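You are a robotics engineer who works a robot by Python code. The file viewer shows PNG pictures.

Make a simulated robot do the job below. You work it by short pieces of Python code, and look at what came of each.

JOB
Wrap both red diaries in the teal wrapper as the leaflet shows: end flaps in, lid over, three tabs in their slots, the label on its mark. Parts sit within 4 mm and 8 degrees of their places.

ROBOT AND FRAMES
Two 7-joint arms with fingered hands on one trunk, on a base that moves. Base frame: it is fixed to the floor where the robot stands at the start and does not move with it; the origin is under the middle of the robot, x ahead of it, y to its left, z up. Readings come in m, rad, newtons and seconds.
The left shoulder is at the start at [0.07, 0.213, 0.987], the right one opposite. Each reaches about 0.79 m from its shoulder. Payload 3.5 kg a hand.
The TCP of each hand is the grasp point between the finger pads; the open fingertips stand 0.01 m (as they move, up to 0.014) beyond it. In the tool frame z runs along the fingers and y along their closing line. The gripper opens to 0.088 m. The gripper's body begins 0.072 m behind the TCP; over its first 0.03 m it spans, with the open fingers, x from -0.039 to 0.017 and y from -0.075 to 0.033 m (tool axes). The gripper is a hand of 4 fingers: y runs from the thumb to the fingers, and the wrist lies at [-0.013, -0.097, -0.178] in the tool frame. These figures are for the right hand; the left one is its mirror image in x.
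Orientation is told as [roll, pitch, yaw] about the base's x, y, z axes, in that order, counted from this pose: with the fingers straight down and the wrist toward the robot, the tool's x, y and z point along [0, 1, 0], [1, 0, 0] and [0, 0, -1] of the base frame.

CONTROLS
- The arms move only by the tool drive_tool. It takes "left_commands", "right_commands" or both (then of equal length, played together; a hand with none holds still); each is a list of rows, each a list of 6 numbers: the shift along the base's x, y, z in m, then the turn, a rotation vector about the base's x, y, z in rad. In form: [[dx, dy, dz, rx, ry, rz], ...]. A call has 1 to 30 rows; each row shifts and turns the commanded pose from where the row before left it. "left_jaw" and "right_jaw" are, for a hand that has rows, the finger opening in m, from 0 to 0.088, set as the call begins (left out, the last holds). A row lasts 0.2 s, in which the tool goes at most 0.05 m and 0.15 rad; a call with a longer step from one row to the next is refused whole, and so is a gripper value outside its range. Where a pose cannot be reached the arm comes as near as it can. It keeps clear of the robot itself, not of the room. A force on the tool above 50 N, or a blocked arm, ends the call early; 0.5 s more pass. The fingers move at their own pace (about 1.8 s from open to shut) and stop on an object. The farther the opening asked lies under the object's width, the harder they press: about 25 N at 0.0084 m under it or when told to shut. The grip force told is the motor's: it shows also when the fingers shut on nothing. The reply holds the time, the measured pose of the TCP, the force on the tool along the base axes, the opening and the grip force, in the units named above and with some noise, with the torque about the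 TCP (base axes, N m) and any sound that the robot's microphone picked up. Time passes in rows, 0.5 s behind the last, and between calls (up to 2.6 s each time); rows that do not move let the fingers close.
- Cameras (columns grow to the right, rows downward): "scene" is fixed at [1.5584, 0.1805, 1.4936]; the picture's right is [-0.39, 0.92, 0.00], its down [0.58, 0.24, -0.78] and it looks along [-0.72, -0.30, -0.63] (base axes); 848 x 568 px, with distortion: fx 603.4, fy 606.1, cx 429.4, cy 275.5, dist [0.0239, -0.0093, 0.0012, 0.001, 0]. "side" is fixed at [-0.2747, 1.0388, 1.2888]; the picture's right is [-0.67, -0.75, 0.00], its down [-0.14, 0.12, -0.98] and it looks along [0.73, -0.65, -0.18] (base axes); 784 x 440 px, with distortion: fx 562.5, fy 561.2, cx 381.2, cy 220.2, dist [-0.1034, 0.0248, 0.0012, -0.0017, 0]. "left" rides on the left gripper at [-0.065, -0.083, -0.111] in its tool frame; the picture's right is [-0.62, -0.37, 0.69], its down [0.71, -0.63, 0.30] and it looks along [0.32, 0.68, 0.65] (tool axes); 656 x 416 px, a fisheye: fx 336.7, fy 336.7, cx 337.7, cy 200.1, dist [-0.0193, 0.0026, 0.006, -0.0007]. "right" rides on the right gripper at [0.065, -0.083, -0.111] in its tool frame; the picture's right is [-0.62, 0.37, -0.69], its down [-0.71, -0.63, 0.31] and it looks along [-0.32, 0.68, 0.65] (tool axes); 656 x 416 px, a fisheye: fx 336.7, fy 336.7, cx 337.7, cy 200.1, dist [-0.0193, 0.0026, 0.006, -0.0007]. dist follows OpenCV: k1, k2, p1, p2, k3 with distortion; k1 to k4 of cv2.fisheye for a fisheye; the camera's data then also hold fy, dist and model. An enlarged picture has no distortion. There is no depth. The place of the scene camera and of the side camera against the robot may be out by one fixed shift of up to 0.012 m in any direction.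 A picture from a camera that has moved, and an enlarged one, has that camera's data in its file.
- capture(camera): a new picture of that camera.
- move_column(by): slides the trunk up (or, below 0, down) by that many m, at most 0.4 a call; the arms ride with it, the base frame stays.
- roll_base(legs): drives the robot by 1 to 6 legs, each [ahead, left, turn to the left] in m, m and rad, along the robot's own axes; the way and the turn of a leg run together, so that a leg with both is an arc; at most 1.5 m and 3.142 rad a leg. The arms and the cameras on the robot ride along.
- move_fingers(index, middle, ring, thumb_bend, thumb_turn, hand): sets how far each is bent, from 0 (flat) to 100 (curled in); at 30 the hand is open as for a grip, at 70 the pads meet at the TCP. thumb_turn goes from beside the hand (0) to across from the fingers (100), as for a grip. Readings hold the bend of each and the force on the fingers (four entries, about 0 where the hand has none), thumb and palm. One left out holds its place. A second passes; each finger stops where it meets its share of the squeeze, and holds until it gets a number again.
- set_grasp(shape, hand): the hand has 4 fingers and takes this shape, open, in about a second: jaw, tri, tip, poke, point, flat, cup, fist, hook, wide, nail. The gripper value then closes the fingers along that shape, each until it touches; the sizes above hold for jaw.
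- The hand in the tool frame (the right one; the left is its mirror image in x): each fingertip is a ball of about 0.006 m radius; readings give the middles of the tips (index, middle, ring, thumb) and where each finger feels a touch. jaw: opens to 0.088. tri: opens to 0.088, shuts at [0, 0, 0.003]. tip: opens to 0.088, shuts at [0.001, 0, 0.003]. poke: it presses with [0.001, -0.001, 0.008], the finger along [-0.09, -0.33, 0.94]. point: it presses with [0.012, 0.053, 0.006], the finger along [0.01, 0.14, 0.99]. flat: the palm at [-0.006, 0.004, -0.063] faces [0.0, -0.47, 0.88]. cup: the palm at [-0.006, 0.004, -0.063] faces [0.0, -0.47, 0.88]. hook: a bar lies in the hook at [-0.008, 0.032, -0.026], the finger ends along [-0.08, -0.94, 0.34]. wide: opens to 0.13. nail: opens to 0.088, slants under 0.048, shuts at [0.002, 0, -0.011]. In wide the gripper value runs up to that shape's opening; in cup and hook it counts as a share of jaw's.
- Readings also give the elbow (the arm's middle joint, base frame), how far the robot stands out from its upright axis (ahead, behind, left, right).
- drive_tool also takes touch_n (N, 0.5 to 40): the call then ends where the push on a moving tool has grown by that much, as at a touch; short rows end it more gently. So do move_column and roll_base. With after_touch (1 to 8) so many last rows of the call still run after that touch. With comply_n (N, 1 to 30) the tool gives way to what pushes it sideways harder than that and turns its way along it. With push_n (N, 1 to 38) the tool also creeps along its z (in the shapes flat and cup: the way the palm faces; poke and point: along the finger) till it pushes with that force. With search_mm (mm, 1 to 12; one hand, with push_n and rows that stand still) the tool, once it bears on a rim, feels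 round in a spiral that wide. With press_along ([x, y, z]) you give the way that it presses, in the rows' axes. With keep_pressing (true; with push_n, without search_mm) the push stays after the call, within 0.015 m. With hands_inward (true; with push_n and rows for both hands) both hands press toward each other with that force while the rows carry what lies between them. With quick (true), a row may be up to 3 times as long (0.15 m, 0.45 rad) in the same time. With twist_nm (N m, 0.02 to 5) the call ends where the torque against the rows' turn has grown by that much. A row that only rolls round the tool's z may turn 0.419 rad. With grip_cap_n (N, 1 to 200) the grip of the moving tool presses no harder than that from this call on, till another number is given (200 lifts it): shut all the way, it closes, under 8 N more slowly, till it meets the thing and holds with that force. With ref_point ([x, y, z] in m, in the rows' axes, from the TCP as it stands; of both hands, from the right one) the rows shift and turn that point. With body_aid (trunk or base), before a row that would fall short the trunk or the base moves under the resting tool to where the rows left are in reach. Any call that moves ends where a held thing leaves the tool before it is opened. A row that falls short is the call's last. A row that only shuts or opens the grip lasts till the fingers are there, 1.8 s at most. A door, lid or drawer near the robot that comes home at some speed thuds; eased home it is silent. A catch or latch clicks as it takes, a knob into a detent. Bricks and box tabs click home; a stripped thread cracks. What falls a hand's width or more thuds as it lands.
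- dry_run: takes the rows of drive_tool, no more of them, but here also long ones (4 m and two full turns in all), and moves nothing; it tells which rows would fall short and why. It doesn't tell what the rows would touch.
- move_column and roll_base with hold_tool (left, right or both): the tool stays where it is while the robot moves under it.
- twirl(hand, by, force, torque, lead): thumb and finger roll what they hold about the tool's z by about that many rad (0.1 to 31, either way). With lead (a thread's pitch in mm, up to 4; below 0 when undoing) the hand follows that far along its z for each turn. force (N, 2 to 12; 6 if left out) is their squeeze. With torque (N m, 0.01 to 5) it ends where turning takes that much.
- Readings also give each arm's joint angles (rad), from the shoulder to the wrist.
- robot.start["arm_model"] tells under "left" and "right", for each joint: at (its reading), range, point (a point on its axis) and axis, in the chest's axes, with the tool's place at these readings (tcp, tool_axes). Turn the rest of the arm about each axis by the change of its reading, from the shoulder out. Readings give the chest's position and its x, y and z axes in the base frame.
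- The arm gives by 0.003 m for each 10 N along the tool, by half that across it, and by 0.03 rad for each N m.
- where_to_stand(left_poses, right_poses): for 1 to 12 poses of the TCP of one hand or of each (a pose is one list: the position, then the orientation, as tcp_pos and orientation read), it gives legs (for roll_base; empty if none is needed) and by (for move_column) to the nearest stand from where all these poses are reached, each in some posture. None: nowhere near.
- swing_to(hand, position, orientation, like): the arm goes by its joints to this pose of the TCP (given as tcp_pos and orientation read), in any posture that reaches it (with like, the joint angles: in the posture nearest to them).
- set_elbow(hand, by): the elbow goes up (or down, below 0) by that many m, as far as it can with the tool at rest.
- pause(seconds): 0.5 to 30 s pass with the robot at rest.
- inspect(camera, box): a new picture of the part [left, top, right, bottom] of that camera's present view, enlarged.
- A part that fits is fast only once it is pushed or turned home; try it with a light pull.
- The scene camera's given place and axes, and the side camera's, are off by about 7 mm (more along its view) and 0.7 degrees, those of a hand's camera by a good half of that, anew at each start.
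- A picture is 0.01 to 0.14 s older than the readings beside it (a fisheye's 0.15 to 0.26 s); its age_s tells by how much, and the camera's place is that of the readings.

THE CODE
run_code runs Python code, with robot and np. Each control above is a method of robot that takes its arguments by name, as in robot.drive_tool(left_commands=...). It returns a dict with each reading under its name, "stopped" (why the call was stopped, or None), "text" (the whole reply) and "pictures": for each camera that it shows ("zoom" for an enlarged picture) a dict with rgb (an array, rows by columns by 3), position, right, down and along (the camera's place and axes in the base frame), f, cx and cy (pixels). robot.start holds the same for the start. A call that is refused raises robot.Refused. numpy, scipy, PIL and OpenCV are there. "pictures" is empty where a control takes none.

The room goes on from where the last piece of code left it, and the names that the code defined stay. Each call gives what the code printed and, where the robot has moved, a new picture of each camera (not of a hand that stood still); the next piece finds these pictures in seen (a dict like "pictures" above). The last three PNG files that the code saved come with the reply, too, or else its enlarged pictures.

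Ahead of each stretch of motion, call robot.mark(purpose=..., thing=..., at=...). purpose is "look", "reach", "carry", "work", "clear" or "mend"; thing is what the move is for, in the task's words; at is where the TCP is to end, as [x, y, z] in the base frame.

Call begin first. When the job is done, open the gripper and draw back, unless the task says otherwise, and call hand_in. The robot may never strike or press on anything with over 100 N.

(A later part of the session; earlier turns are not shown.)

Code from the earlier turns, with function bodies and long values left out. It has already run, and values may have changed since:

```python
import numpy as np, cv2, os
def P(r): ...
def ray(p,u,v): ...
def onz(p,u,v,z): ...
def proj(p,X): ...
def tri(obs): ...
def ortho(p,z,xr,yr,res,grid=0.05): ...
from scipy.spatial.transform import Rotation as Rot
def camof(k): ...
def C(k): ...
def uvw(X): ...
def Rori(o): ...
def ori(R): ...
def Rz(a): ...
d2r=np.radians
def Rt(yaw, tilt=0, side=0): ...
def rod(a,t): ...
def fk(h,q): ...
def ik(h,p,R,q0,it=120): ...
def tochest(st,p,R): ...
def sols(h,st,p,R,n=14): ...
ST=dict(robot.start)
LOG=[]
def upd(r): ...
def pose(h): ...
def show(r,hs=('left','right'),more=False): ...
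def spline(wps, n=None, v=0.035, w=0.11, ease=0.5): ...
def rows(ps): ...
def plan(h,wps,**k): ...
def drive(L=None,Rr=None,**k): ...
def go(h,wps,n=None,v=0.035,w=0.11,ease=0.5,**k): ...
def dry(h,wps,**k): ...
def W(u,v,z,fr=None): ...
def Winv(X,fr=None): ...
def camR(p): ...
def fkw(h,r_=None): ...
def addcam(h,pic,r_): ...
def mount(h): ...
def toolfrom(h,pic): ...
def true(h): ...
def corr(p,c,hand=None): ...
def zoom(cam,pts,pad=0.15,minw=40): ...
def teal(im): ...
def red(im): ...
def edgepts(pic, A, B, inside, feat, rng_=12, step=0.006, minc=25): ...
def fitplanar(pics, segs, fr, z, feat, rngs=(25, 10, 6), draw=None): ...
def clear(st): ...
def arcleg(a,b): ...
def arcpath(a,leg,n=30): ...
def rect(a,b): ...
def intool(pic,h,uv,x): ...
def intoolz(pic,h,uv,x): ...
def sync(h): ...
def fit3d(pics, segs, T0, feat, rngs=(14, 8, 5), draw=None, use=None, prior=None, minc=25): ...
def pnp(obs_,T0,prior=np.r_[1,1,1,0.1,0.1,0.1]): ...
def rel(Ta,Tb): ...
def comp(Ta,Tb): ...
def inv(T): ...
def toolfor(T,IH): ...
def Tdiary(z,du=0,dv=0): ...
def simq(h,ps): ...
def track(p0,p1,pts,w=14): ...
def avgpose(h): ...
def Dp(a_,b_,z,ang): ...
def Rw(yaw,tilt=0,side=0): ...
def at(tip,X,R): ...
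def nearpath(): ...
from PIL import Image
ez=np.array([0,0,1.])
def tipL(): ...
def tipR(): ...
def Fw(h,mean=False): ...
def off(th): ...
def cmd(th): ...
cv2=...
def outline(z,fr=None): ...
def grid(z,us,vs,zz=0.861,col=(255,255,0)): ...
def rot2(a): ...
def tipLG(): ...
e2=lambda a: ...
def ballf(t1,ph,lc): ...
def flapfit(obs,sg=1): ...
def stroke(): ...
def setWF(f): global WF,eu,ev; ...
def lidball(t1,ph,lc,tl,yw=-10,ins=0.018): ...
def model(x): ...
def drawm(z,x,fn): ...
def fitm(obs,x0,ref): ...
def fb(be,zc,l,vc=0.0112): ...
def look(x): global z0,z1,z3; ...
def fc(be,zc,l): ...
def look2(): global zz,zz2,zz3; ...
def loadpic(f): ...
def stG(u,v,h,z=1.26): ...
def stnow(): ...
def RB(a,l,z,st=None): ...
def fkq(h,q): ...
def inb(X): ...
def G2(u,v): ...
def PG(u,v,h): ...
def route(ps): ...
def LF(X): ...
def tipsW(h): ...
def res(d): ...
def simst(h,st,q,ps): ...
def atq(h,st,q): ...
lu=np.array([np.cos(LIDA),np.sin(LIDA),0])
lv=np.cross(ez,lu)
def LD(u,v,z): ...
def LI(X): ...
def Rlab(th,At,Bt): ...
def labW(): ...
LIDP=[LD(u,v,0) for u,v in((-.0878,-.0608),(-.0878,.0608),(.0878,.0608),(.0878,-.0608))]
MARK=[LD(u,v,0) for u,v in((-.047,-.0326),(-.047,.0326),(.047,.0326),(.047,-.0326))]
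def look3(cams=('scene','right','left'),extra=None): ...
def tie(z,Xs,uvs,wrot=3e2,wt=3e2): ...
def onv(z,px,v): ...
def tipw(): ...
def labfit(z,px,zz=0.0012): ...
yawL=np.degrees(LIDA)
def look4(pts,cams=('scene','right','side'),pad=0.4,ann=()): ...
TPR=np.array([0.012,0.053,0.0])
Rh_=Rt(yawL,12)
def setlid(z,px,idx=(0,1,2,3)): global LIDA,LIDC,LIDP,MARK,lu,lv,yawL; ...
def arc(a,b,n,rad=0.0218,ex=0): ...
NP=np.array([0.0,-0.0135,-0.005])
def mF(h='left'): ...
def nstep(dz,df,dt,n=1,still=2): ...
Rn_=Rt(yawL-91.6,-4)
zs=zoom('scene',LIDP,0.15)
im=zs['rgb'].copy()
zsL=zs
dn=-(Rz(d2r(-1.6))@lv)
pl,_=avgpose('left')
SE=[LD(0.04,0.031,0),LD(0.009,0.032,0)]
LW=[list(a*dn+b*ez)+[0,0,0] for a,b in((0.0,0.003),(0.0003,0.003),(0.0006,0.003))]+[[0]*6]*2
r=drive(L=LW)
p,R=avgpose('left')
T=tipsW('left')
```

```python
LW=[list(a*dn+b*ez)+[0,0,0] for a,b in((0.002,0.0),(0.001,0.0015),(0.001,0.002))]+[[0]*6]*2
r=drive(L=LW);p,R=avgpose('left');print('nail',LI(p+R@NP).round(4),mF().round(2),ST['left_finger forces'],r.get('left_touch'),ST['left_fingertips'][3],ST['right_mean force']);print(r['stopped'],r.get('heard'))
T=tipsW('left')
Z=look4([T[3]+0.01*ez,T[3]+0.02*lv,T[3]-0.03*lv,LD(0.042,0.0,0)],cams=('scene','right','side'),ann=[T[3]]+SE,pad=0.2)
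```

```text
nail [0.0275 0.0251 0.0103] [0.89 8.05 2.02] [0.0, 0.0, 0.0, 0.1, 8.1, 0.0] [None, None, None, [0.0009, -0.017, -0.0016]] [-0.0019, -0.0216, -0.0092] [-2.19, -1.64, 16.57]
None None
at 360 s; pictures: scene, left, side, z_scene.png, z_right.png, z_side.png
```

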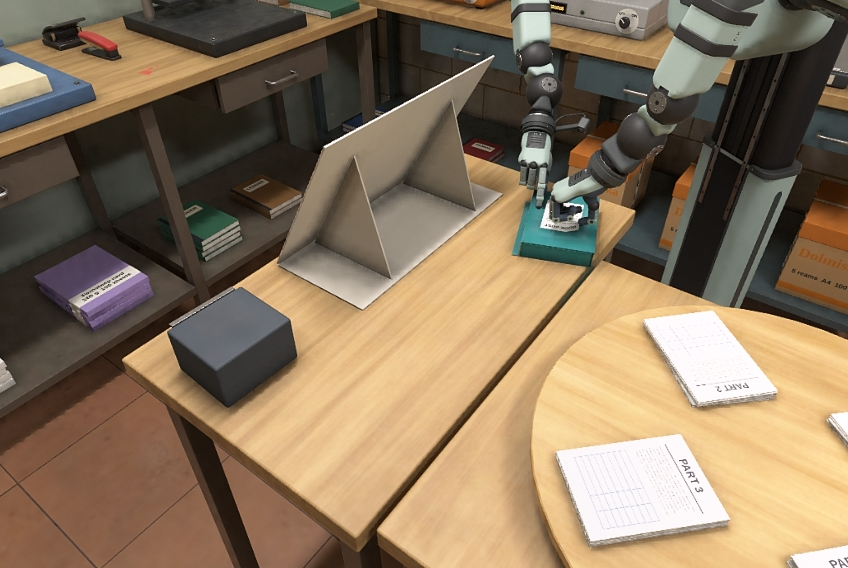

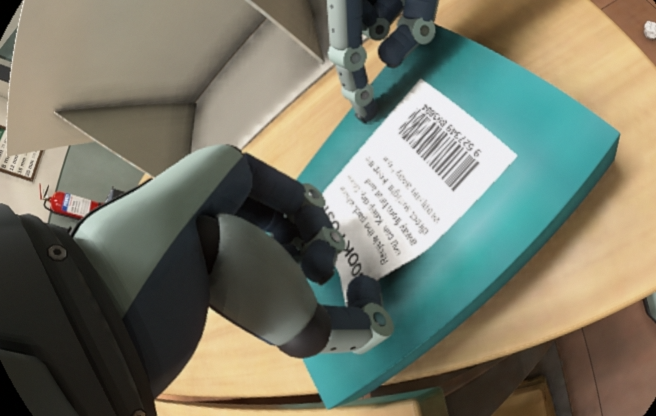

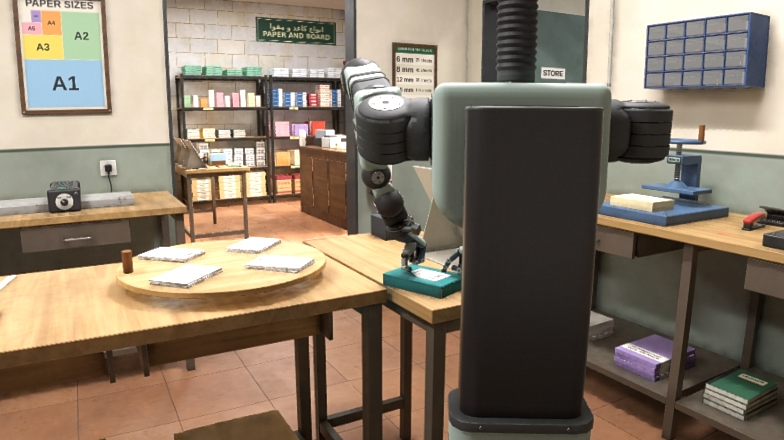

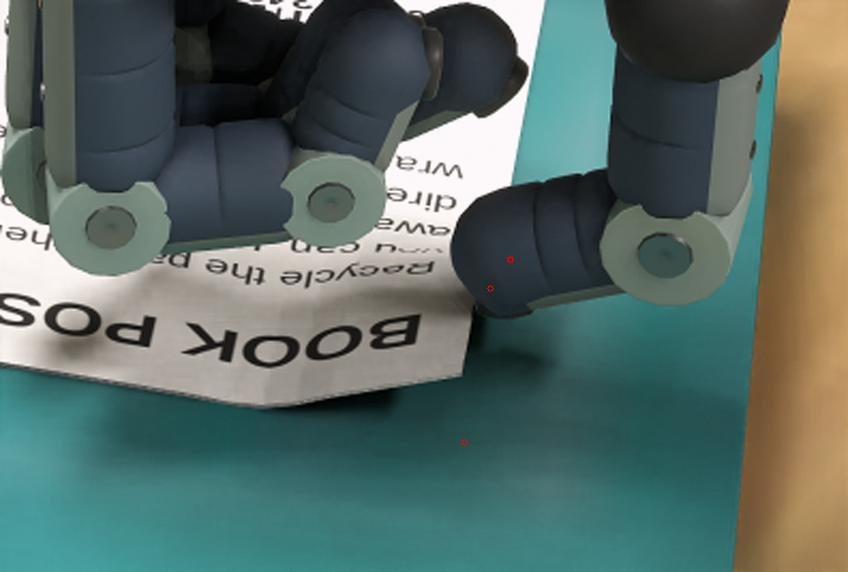

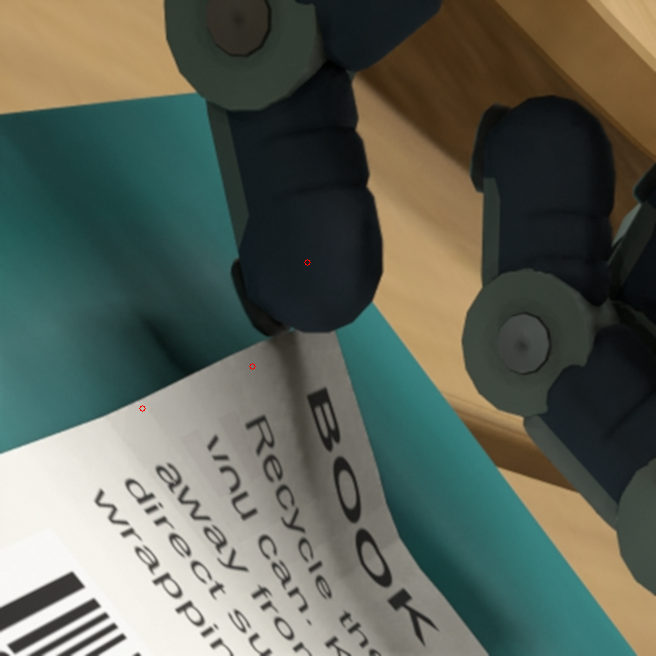

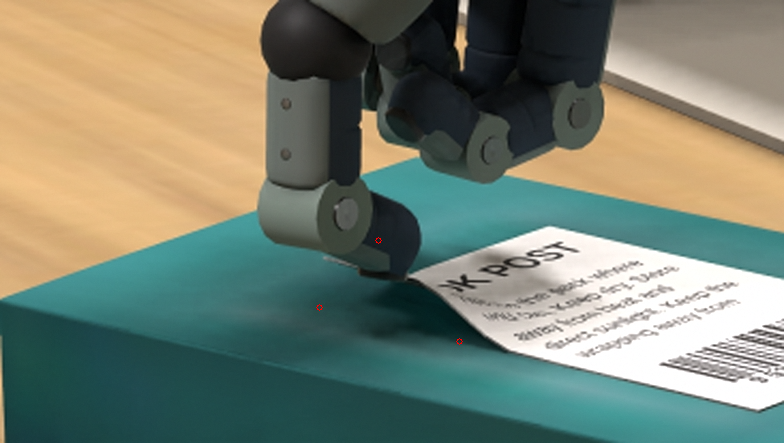

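```python
VH=0.0095
def contact():
    p,R=avgpose('left');t=LOG[-1].get('left_touch')
    if not t or t[3] is None or t[3]=='-':return None
    c=LI(p+R@np.array(t[3]));return c,np.degrees(np.arctan2(c[2]-0.0003,c[1]-VH)),np.hypot(c[2],c[1]-VH)
def astep(phi,ds,dt,N_):
    a=d2r(phi);tan_=np.sin(a)*dn+np.cos(a)*ez;rad=np.cos(a)*dn-np.sin(a)*ez
    R=pose('left')[1];rv=np.cross(dn,ez)*d2r(dt);out=[];n=3
    for i in range(n):
        Q=Rot.from_rotvec(rv/n).as_matrix();sh=ds*tan_/n-(Q@R-R)@NP;R=Q@R;out.append(list(sh)+list(rv/n))
    r=drive(L=out+[[0]*6]*2,push_n=N_,press_along=rad.tolist());c=contact();F=mF()
    print('contact',None if c is None else (c[0].round(4),round(c[1]),round(c[2],4)),'F',F.round(2),'dir %.0f'%np.degrees(np.arctan2(F[2],F[1])),'tilt %.0f'%np.degrees(np.arcsin(pose('left')[1][:,2]@dn)),ST['left_fingertips'][3],r['stopped']);return c
print(contact())
c=astep(24,0.003,4,6)
if c is not None:c=astep(c[1]+5,0.0035,5,5)
T=tipsW('left')
Z=look4([T[3]+0.01*ez,T[3]+0.02*lv,T[3]-0.03*lv,LD(0.042,0.0,0),LD(0.042,0.03,0)],cams=('scene','right','side'),ann=[T[3]]+SE,pad=0.2)
```

```text
(array([0.02851748, 0.02882015, 0.00722407]), np.float64(19.716954433354488), np.float64(0.02062656727422556))
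contact (array([0.0296, 0.0264, 0.0113]), 33, np.float64(0.0203)) F [0.03 8.01 3.37] dir 23 tilt -1 [-0.0017, -0.0198, -0.0093] None
contact None F [ 0.46  0.18 -0.01] dir -3 tilt 5 [-0.0023, -0.0181, -0.0104] None
at 363 s; pictures: scene, right, left, side, z_scene.png, z_right.png, z_side.png
```

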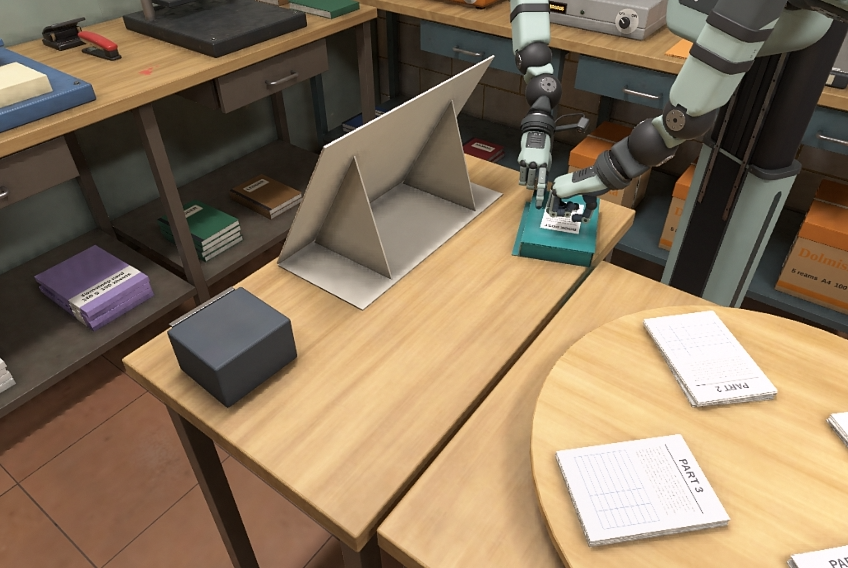

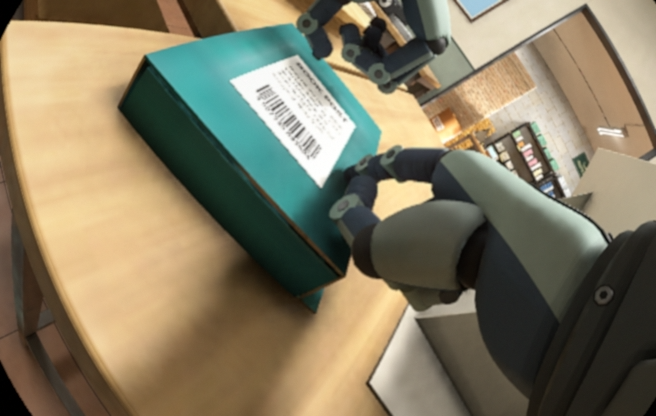

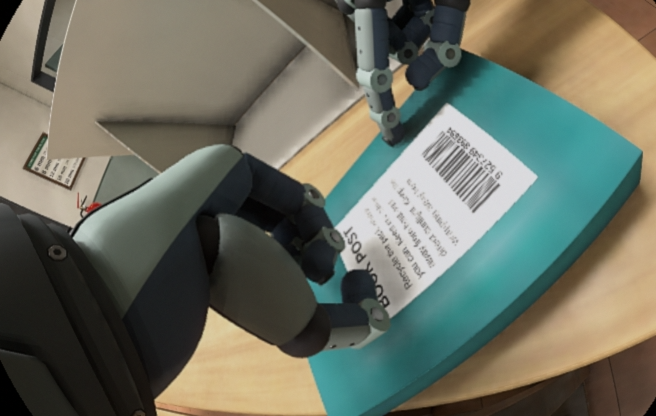

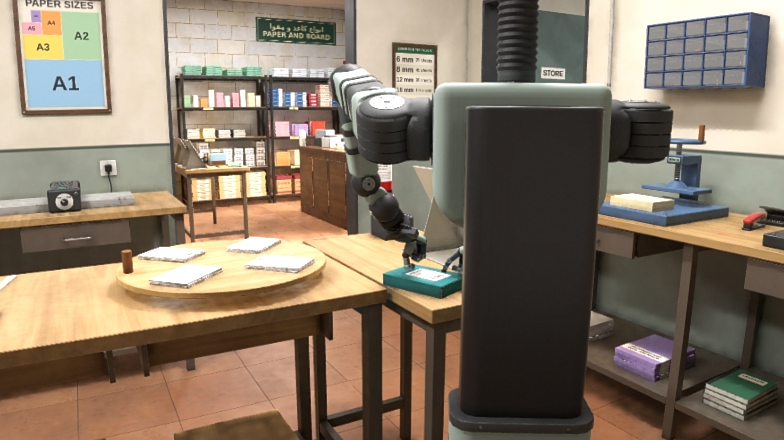

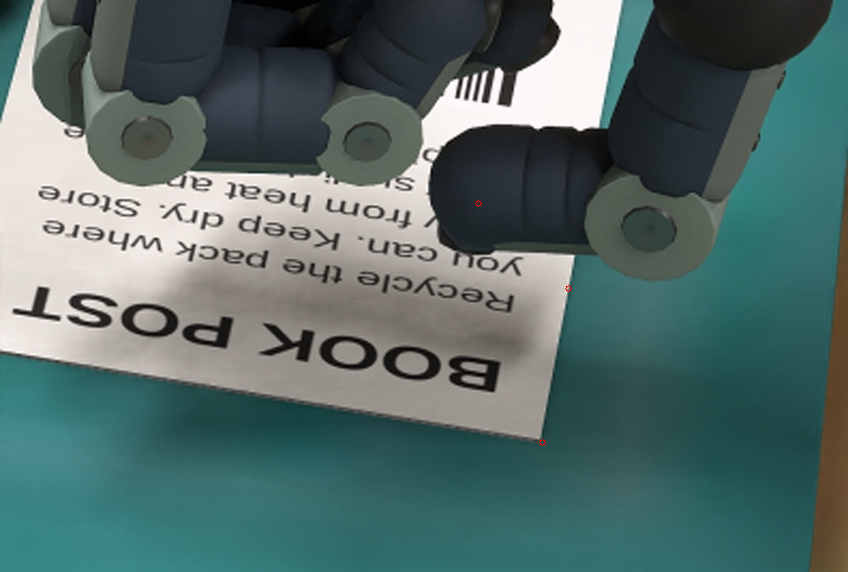

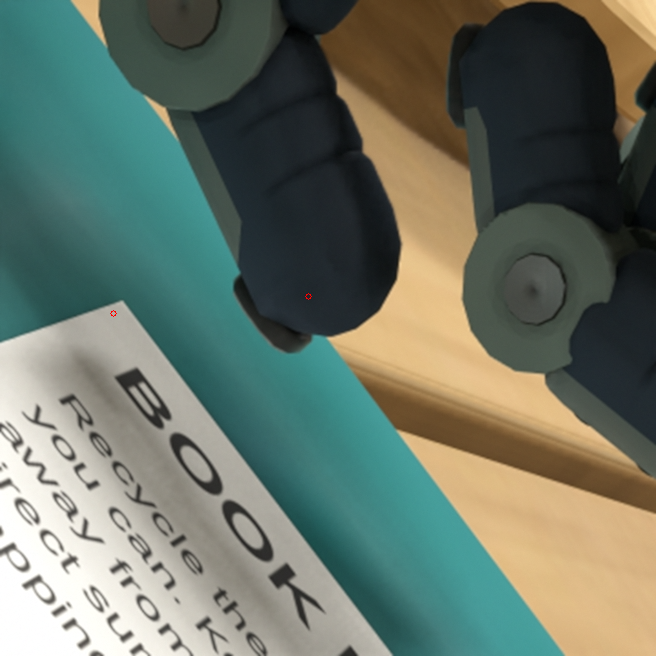

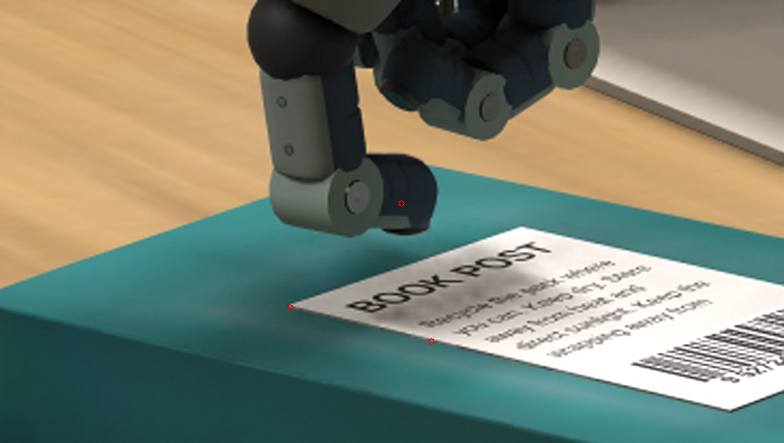

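```python
r=drive(Rr=[[0]*6]*3,push_n=24,press_along=[0,0,-1],keep_pressing=True);show(r,('right',));print(ST['right_fingertips'][0])
pl,_=avgpose('left');ST['left_tcp_pos']=pl.tolist();Rn_=Rt(yawL-91.6,-2)
r=go('left',[at(NP,LD(0.032,0.032,0.009),Rn_),at(NP,LD(0.033,0.0345,0.0006),Rn_)],n=4,ease=0.6)
def labrel():
    z=zoom('scene',LIDP,0.15);return z
zA=labrel();Image.fromarray(zA['rgb']).save('a.png')
def pushstep(d,N_,n=4):
    r=drive(L=[list(d*dn/n)+[0,0,0]]*n+[[0]*6]*2,push_n=N_,press_along=[0,0,-1]);p,R=avgpose('left')
    print('nail',LI(p+R@NP).round(4),mF().round(2),ST['left_finger forces'][4],r.get('left_touch'),ST['left_fingertips'][3],ST['right_mean force'],r['stopped']);return mF()
r=drive(L=[[0]*6]*2,push_n=4,press_along=[0,0,-1])
F=pushstep(0.009,4,5)
if F[1]>5:F=pushstep(0.004,5.5)
if F[1]>8:F=pushstep(0.0035,6.5)
zB=labrel();Image.fromarray(zB['rgb']).save('b.png')
T=tipsW('left');Z=look4([T[3]+0.01*ez,T[3]+0.02*lv,T[3]-0.02*lv,LD(0.042,0.01,0)],cams=('right',),ann=SE,pad=0.2)
```

```text
t 364.1 stopped: None
right p [0.5864, -0.0172, 0.8808] o [0.6, -15.1, 8.9] F [-4.8, -0.5, 21.4] w 0.0 g 0.0 ff [21.8, 0.0, 0.1, 0.1, 0.1, 0.1]
  >> left_mean force: [-0.2, -0.02, -0.03]
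  >> right_mean force: [-4.02, -0.96, 20.57]
  >> right_still pressing with: 24
  >> right_touch: [[0.0125, 0.0544, 0.0019], -, -, -]
  >> right joints allow a turn about the tool's z of: [1.222, -2.443]
[0.0119, 0.0538, 0.0003]
nail [ 0.034   0.0298 -0.0012] [1.14 5.61 5.51] 9.0 [None, None, None, [0.0015, -0.0142, -0.005]] [-0.0009, -0.0191, -0.0105] [-3.7, -1.15, 23.48] None
nail [ 0.034   0.0282 -0.0002] [0.94 9.47 6.98] 14.8 [None, None, None, [0.0014, -0.0157, -0.0041]] [-0.0022, -0.02, -0.0106] [-2.28, -2.05, 23.49] None
nail [0.0343 0.0265 0.0009] [ 0.79 12.38  7.81] 18.2 [None, None, None, [0.0012, -0.0174, -0.0023]] [-0.0024, -0.021, -0.01] [-1.91, -1.87, 23.0] None
at 371 s; pictures: scene, right, left, side, a.png, b.png, z_right.png
```

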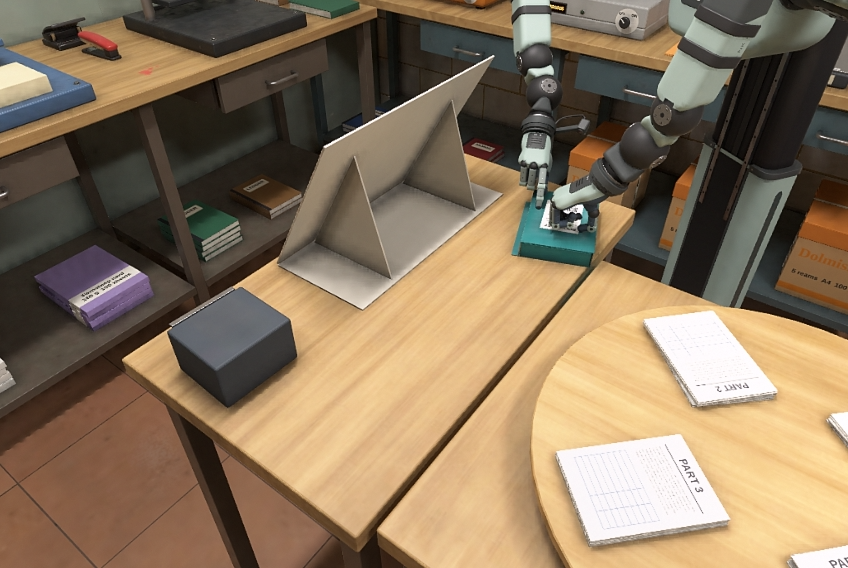

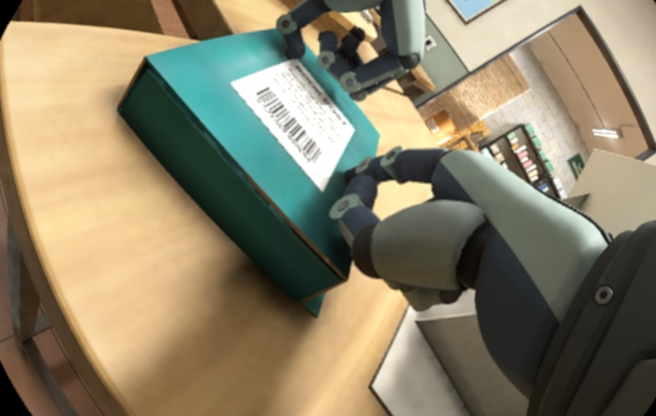

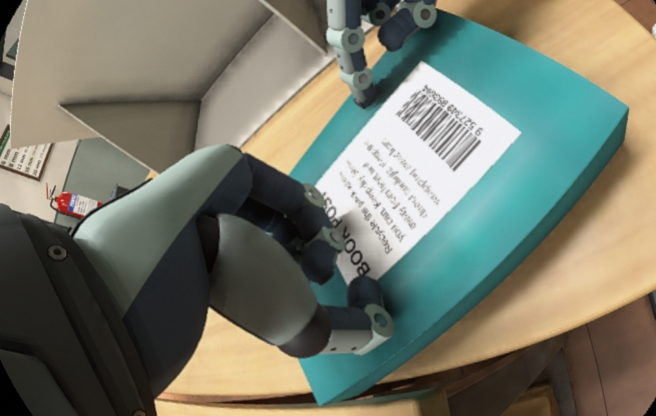

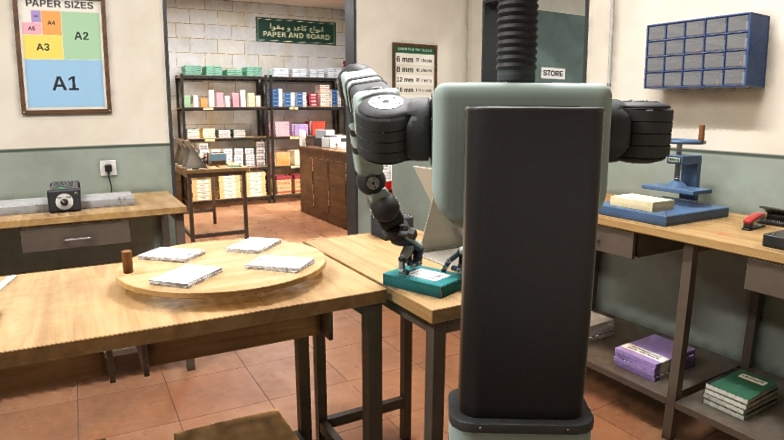

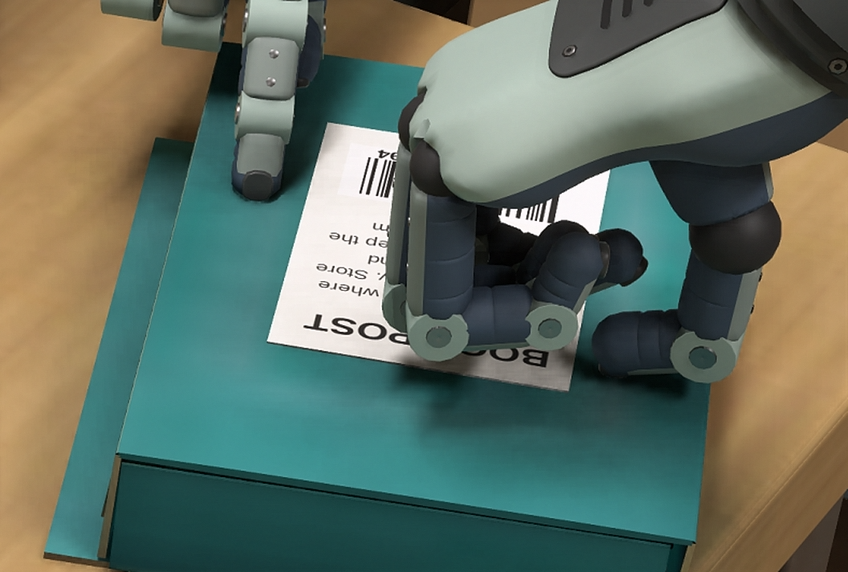

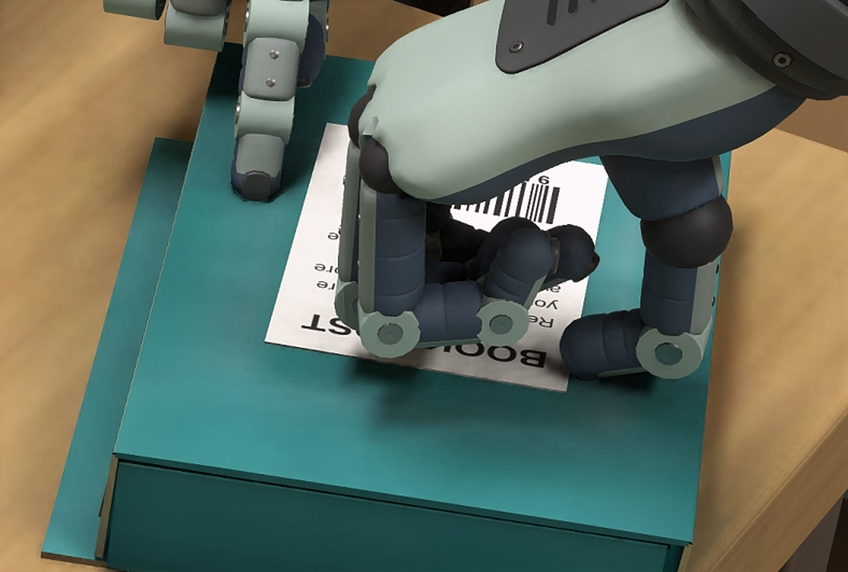

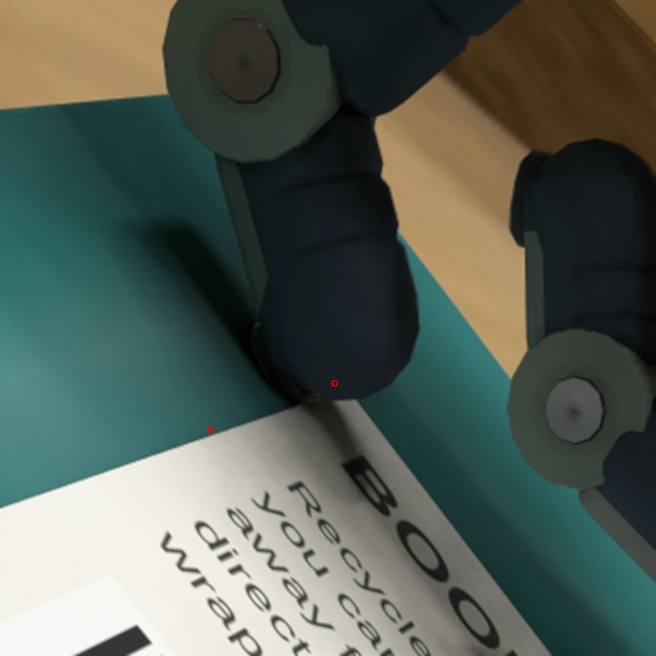

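```python
def sweep(wp,still=2,**k):
    # wp: cumulative (fwd mm, up mm, tilt deg, roll deg) from the present commanded pose, turning about the nail
    R0=pose('left')[1];ax=np.cross(dn,ez);ps=[(np.zeros(3),R0)]
    for f,u_,t,ro in wp:
        Q=Rot.from_rotvec(-dn*d2r(ro)*ROLLS).as_matrix()@Rot.from_rotvec(ax*d2r(t)).as_matrix();R=Q@R0
        ps.append((f*1e-3*dn+u_*1e-3*ez-(R-R0)@NP,R))
    r=drive(L=rows(ps)+[[0]*6]*still,**k);c=contact();F=mF() if still>1 else None
    print('contact',None if c is None else (c[0].round(4),round(c[1]),round(c[2],4)),'F',F.round(2),'dir %.0f'%np.degrees(np.arctan2(F[2],F[1])),'thumb',ST['left_finger forces'],ST['left_fingertips'][3],r.get('left_touch'),r['stopped']);return c
ROLLS=1
print('top leans toward u:',(Rot.from_rotvec(-dn*0.3).as_matrix()@ez)@lu)
if (Rot.from_rotvec(-dn*0.3).as_matrix()@ez)@lu<0:ROLLS=-1
c=sweep([(-0.5,4,0,0),(-0.5,8,0,6),(-0.3,10,0,13),(0,11.8,0,20),(1.2,14.1,2,20),(3,16.1,4,20),(4.6,17.0,6,20),(6,17.6,8,20)])
T=tipsW('left')
Z=look4([T[3]+0.01*ez,T[3]+0.02*lv,T[3]-0.02*lv,LD(0.042,0.0,0),LD(0.042,0.03,0)],cams=('scene','right','side'),ann=SE,pad=0.2)
```

```text
top leans toward u: 0.29540498777749097
contact None F [ 0.56 -0.06  0.08] dir 127 thumb [0.0, 0.1, 0.1, 0.1, 0.0, 0.0] [-0.0021, -0.0181, -0.0103] None None
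at 373 s; pictures: scene, left, side, z_scene.png, z_right.png, z_side.png
```

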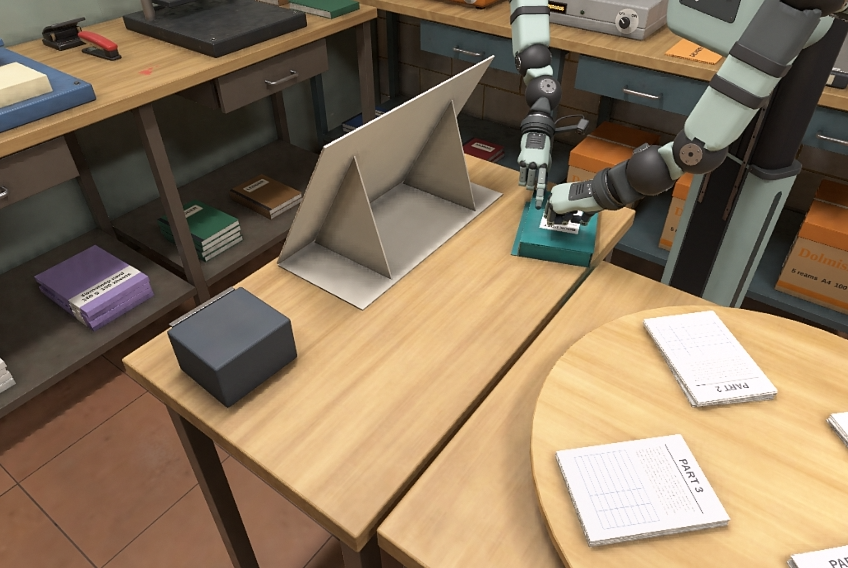

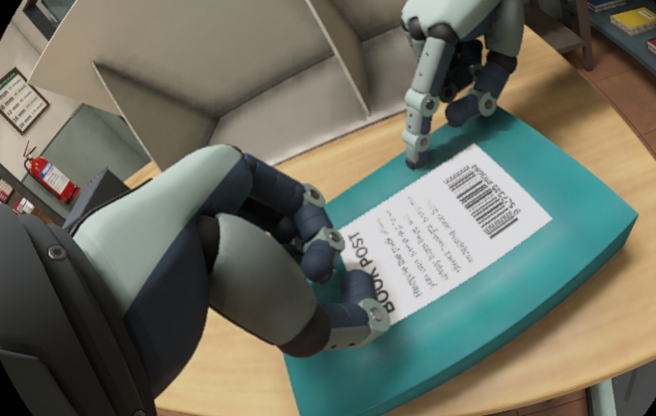

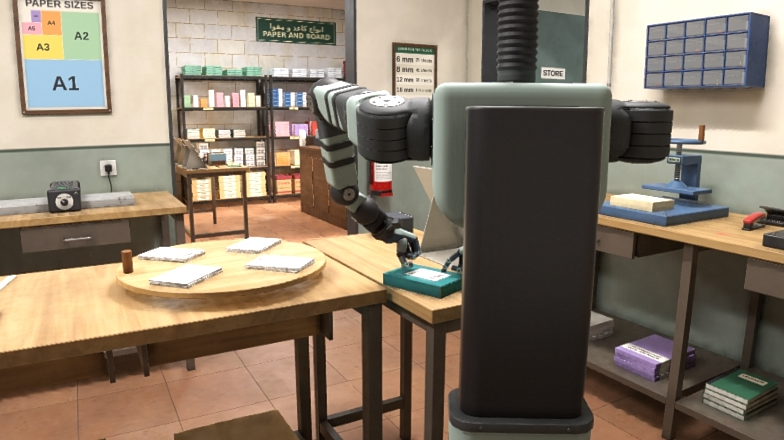

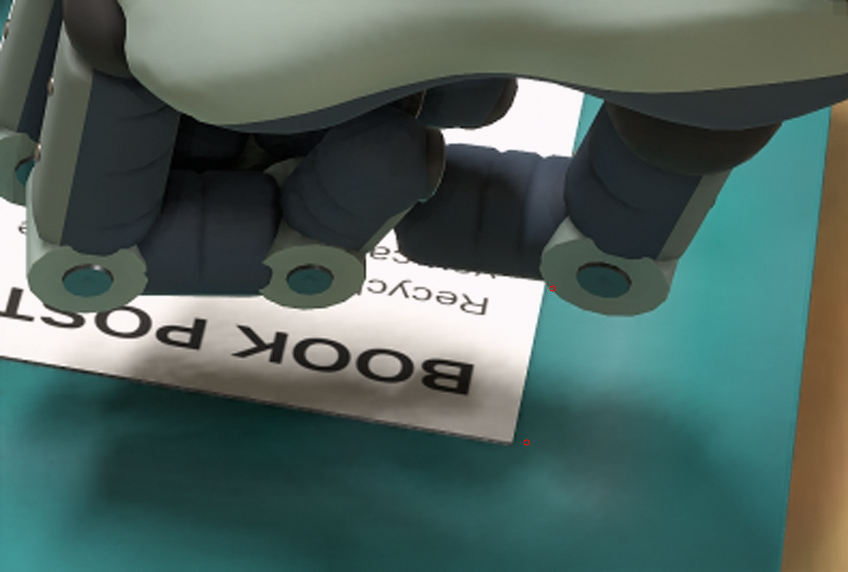

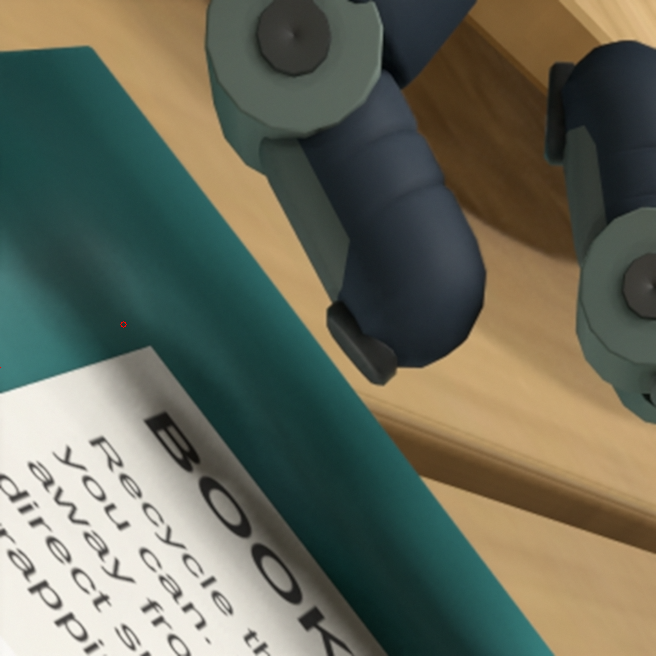

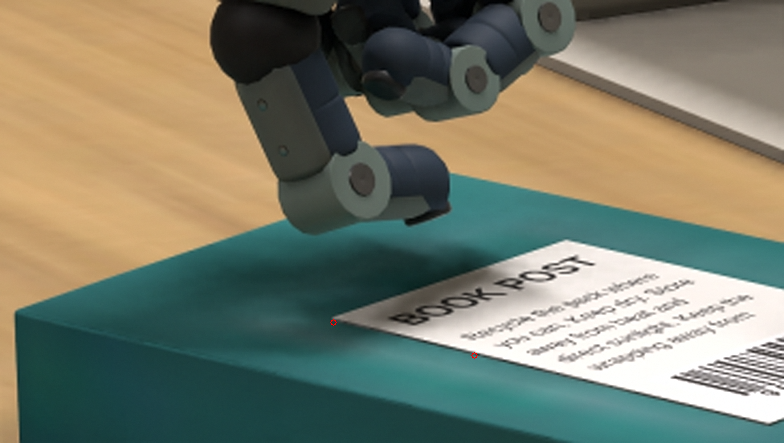

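```python
def seg(a,b,r,n=5):return [np.r_[np.array(a)+(np.array(b)-a)*t,r] for t in np.linspace(0,1,n)]
def body(shape,left):
    S=[]
    if shape=='point':S+=seg((.012,.053,0),(.011,.044,-.028),.0065)+seg((.011,.044,-.028),(.009,.02,-.052),.008)+seg((.015,.026,-.022),(.015,.008,-.02),.007,3)+seg((.015,.008,-.02),(.008,-.03,-.05),.01)
    else:S+=seg((.002,.018,-.0105),(.003,.028,-.02),.0065,3)+seg((.003,.028,-.02),(.005,.035,-.036),.007,3)+seg((.005,.035,-.036),(.008,.02,-.055),.008,3)+seg((.001,-.018,-.011),(.001,-.033,-.014),.007,3)+seg((.001,-.033,-.014),(.002,-.036,-.04),.008,4)+seg((.002,-.036,-.04),(.004,-.035,-.07),.014,3)
    for x in(-.008,-.022,-.03):S+=seg((x,.022,-.055),(x,.022,-.03),.007,3)+seg((x,.022,-.03),(x,0,-.03),.007,3)
    for x in(.005,-.01,-.024):S+=seg((x,.018,-.062),(x,-.035,-.10),.014,5)
    S+=[np.r_[-.013,-.06,-.125,.036],np.r_[-.013,-.097,-.178,.042],np.r_[.065,-.083,-.111,.022]]+seg((.065,-.083,-.111),(.015,-.065,-.125),.008,4)
    S=np.array(S)
    if left:S[:,0]*=-1
    return S
def handgap(pl,Rl_,sl_,pr,Rr2,sr):
    A=body(sl_,True);B=body(sr,False);a=pl+A[:,:3]@Rl_.T;b=pr+B[:,:3]@Rr2.T
    D=np.linalg.norm(a[:,None]-b[None],axis=2)-A[:,3][:,None]-B[:,3][None];i,j=np.unravel_index(D.argmin(),D.shape)
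    D2=D[A[:,2]<-0.045];k,l=np.unravel_index(D2.argmin(),D2.shape)
    return round(D.min(),3),A[i,:3].round(3).tolist(),B[j,:3].round(3).tolist(),round(D2.min(),3),A[A[:,2]<-0.045][k,:3].round(3).tolist(),B[l,:3].round(3).tolist()
IP_=np.array([-0.0025,0.0175,-0.0047])
for yw in (0,25,40):
    Rpz=Rt(yawL+yw,14)
    for tl_,pv in((-1.5,0.0395),(-23,0.0395),(-23,0.026),(-2,0.02)):
        L_=at(IP_,LD(0.032,0.0015,0.001),Rt(yawL-91.6,tl_));R_=at(TPR,LD(0.0135,pv,0.0062),Rpz)
        print(yw,tl_,pv,handgap(*L_,'nail',*R_,'point'))
    print('   R',sols('right',stnow(),*R_,10)[:1])
print('L',sols('left',stnow(),*at(IP_,LD(0.032,0.0015,0.001),Rt(yawL-91.6,-23)),10)[:2])
zs=zoom('scene',LIDP,0.15);im=zs['rgb'].copy()
for q in proj(zs,LIDP+MARK):cv2.circle(im,(int(round(q[0])),int(round(q[1]))),3,(255,255,0),1)
Image.fromarray(im).save('a.png');zsL=zs
```

```text
0 -1.5 0.0395 (np.float64(0.008), [-0.001, -0.018, -0.011], [0.012, 0.053, 0.0], np.float64(0.022), [-0.003, -0.036, -0.055], [0.011, 0.044, -0.028])
0 -23 0.0395 (np.float64(0.013), [-0.001, -0.018, -0.011], [0.012, 0.053, 0.0], np.float64(0.029), [-0.003, -0.036, -0.055], [0.011, 0.044, -0.028])
0 -23 0.026 (np.float64(0.012), [-0.001, -0.018, -0.011], [0.012, 0.053, 0.0], np.float64(0.029), [-0.003, -0.036, -0.055], [0.011, 0.044, -0.028])
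0 -2 0.02 (np.float64(0.013), [-0.001, -0.018, -0.011], [0.012, 0.053, 0.0], np.float64(0.024), [-0.005, 0.018, -0.062], [0.011, 0.044, -0.028])
   R [(0.49, [1.56, 0.08, 0.8, 1.73, -0.02, 0.56, -1.23], [0.33, -0.13, 1.24])]
25 -1.5 0.0395 (np.float64(0.008), [-0.001, -0.018, -0.011], [0.012, 0.053, 0.0], np.float64(0.019), [-0.007, 0.028, -0.046], [-0.03, 0.022, -0.03])
25 -23 0.0395 (np.float64(0.013), [-0.001, -0.018, -0.011], [0.012, 0.051, -0.007], np.float64(0.016), [-0.005, 0.018, -0.062], [-0.03, 0.022, -0.055])
25 -23 0.026 (np.float64(0.012), [-0.001, -0.018, -0.011], [0.012, 0.053, 0.0], np.float64(0.016), [-0.007, 0.028, -0.046], [-0.03, 0.022, -0.03])
25 -2 0.02 (np.float64(0.013), [-0.001, -0.018, -0.011], [0.012, 0.053, 0.0], np.float64(0.02), [-0.005, 0.018, -0.062], [0.011, 0.044, -0.028])
   R [(0.69, [1.2, 0.29, 1.41, 1.45, 0.41, 0.0, -1.98], [0.27, -0.14, 1.15])]
40 -1.5 0.0395 (np.float64(0.003), [-0.005, 0.035, -0.036], [-0.03, 0.022, -0.03], np.float64(0.005), [-0.007, 0.028, -0.046], [-0.03, 0.022, -0.042])
40 -23 0.0395 (np.float64(0.001), [-0.005, 0.018, -0.062], [-0.03, 0.022, -0.055], np.float64(0.001), [-0.005, 0.018, -0.062], [-0.03, 0.022, -0.055])
40 -23 0.026 (np.float64(0.003), [-0.005, 0.035, -0.036], [-0.03, 0.022, -0.03], np.float64(0.003), [-0.007, 0.028, -0.046], [-0.03, 0.022, -0.03])
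40 -2 0.02 (np.float64(0.011), [-0.005, 0.035, -0.036], [-0.03, 0.022, -0.03], np.float64(0.017), [-0.007, 0.028, -0.046], [-0.022, 0.022, -0.03])
   R [(0.56, [1.21, 0.16, 1.49, 1.14, 0.62, -0.33, -2.25], [0.3, -0.12, 1.16])]
L [(0.72, [1.76, 0.59, 0.87, 1.72, 0.75, 0.03, -1.11], [0.72, 0.3, 1.29]), (0.12, [1.99, -0.28, -0.35, 1.74, -0.54, -0.03, -0.39], [0.57, 0.14, 1.35])]
at 373 s; pictures: a.png
```

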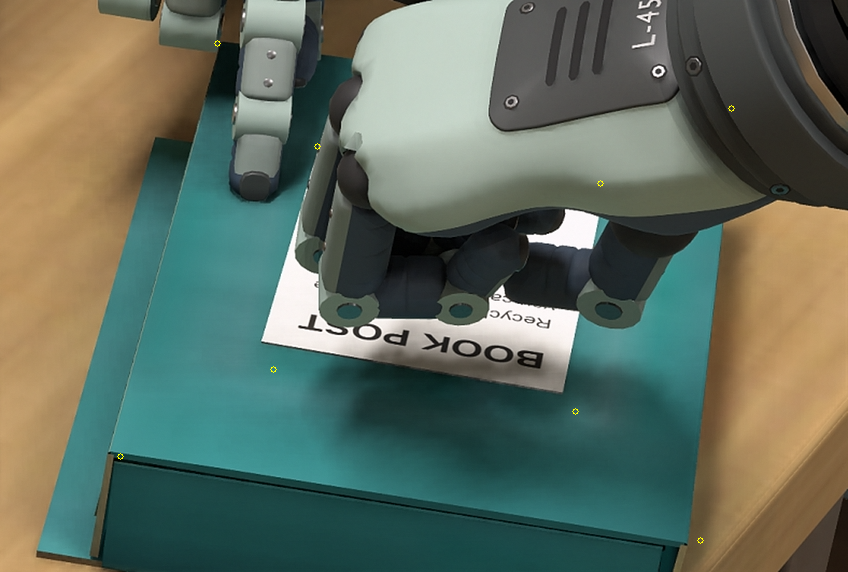

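```python
setlid(zsL,[(211,43),(687,544),(109,453)],idx=(0,2,3))
Aq=LI(onz(zsL,563,392,0.8932));Bq=LI(onz(zsL,261,342,0.8932));print(Aq.round(4),Bq.round(4))
la=np.degrees(np.arctan2(-(Aq-Bq)[0],(Aq-Bq)[1]));print('label angle',la)
dn=-(Rz(d2r(-1.8))@lv);VE=Aq[1]+0.0003;VH=VE-0.0218
pl,_=avgpose('left');ST['left_tcp_pos']=pl.tolist();pr,_=avgpose('right');ST['right_tcp_pos']=pr.tolist()
NP2=np.array([-0.0015,-0.015,-0.0045]);Rn_=Rt(yawL-91.8,-1.5);Rpz=Rt(yawL+10,14)
robot.mark(purpose='mend',thing='label',at=at(NP2,LD(0.032,VE+0.003,0.0),Rn_)[0].tolist())
wl=[at(NP2,LD(0.032,VE-0.002,0.017),Rt(yawL-91.8,1)),at(NP2,LD(0.032,VE+0.003,0.004),Rn_)]
wr=[at(TPR,LD(-0.025,-0.04,0.02),Rh_),at(TPR,LD(-0.012,0.005,0.026),Rpz),at(TPR,LD(0.008,VE+0.009,0.02),Rpz),at(TPR,LD(0.0135,VE+0.0095,0.0085),Rpz)]
LW=plan('left',wl,n=9,ease=0.5);RW=plan('right',wr,n=9,ease=0.5)
PLs=spline([pose('left')]+wl,n=9,ease=0.5);PRs=spline([pose('right')]+wr,n=9,ease=0.5)
print([handgap(*a,'nail',*b,'point')[0] for a,b in zip(PLs,PRs)])
r=drive(L=LW,Rr=RW,left_jaw=0.026);show(r,more=True)
T=tipsW('left');print([LI(t).round(4).tolist() for t in T],LI(tipsW('right')[0]).round(4))
pl,Rl0=avgpose('left');ST['left_tcp_pos']=pl.tolist()
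tst=[at(IP_,pl+Rl0@IP_-[0,0,0.004],Rt(yawL-91.8,t)) for t in (-8,-16,-24)]
print(robot.dry_run(left_commands=rows([pose('left')]+tst))['text']);print([q.round(2).tolist() for q,e,j in simq('left',tst)])
SE=[LD(0.04,VE,0),LD(0.009,VE+0.001,0)]
Z=look4([T[3]+0.01*ez,T[3]+0.02*lv,T[0]-0.01*lv,LD(0.042,0.0,0),LD(0.0,0.04,0)],cams=('scene','left','side'),ann=SE,pad=0.2)
```

```text
lid moved [ 0.001  -0.0018] -0.63 res 0.0008
[0.0407 0.0318 0.001 ] [ 0.0383 -0.034   0.001 ]
label angle -2.1067059943518176
[np.float64(0.055), np.float64(0.052), np.float64(0.049), np.float64(0.044), np.float64(0.036), np.float64(0.032), np.float64(0.024), np.float64(0.016), np.float64(0.01), np.float64(0.006)]
t 375.7 stopped: None
left p [0.6851, 0.075, 0.8914] o [-0.2, 1.6, -84.0] F [0.1, -0.4, 0.9] w 0.0266 g 0.1 ff [0.0, 0.0, 0.0, 0.1, 0.0, 0.1]
   q [2.007, 0.321, 0.03, 1.936, -0.356, 0.3, -1.009] el [0.6852, 0.2538, 1.3508] 
   tips [[-0.0008, 0.0192, -0.0111], [0.0079, -0.0027, -0.0406], [0.0207, -0.0067, -0.0461], [-0.002, -0.0184, -0.0128]] [69.0, 93.0, 95.0, 50.0, 100.0]
right p [0.613, 0.0646, 0.8799] o [-0.2, -12.9, 18.5] F [-4.6, -0.5, 16.5] w 0.0 g 0.1 ff [17.1, 0.1, 0.1, 0.0, 0.0, 0.0]
   q [1.639, -0.005, 0.668, 1.688, -0.14, 0.408, -1.243] el [0.3433, -0.113, 1.2574] 
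   tips [[0.0128, 0.0563, -0.0017], [-0.008, -0.0066, -0.0484], [-0.0215, -0.0081, -0.0523], [0.0153, 0.0256, -0.0222]] [26.0, 100.0, 100.0, 99.0, 87.0]
  >> right_touch: [[0.0142, 0.0557, 0.0014], -, -, -]
  >> left joints allow a turn about the tool's z of: [3.142, -4.189]
  >> right joints allow a turn about the tool's z of: [1.222, -1.745]
base [0.2321, 0.2856, -0.812] chest [0.2334, 0.286, 1.2592] [0.513, 0.265, 0.365, 0.278]
[[0.0326, 0.0015, 0.0102], [0.0421, 0.0223, 0.0402], [0.055, 0.0258, 0.0458], [0.0327, 0.039, 0.0128]] [0.0124 0.0439 0.0026]
every row is in reach
left fingertips at the last pose, as now bent (base frame): [[0.686, 0.053, 0.897], [0.694, 0.062, 0.932], [0.707, 0.064, 0.939], [0.681, 0.087, 0.913]]
[[2.02, 0.24, 0.05, 1.89, -0.23, 0.21, -0.87], [2.04, 0.15, 0.08, 1.83, -0.12, 0.05, -0.76], [2.04, 0.07, 0.09, 1.75, -0.03, -0.12, -0.68]]
at 376 s; pictures: scene, right, left, side, z_scene.png, z_left.png, z_side.png
```

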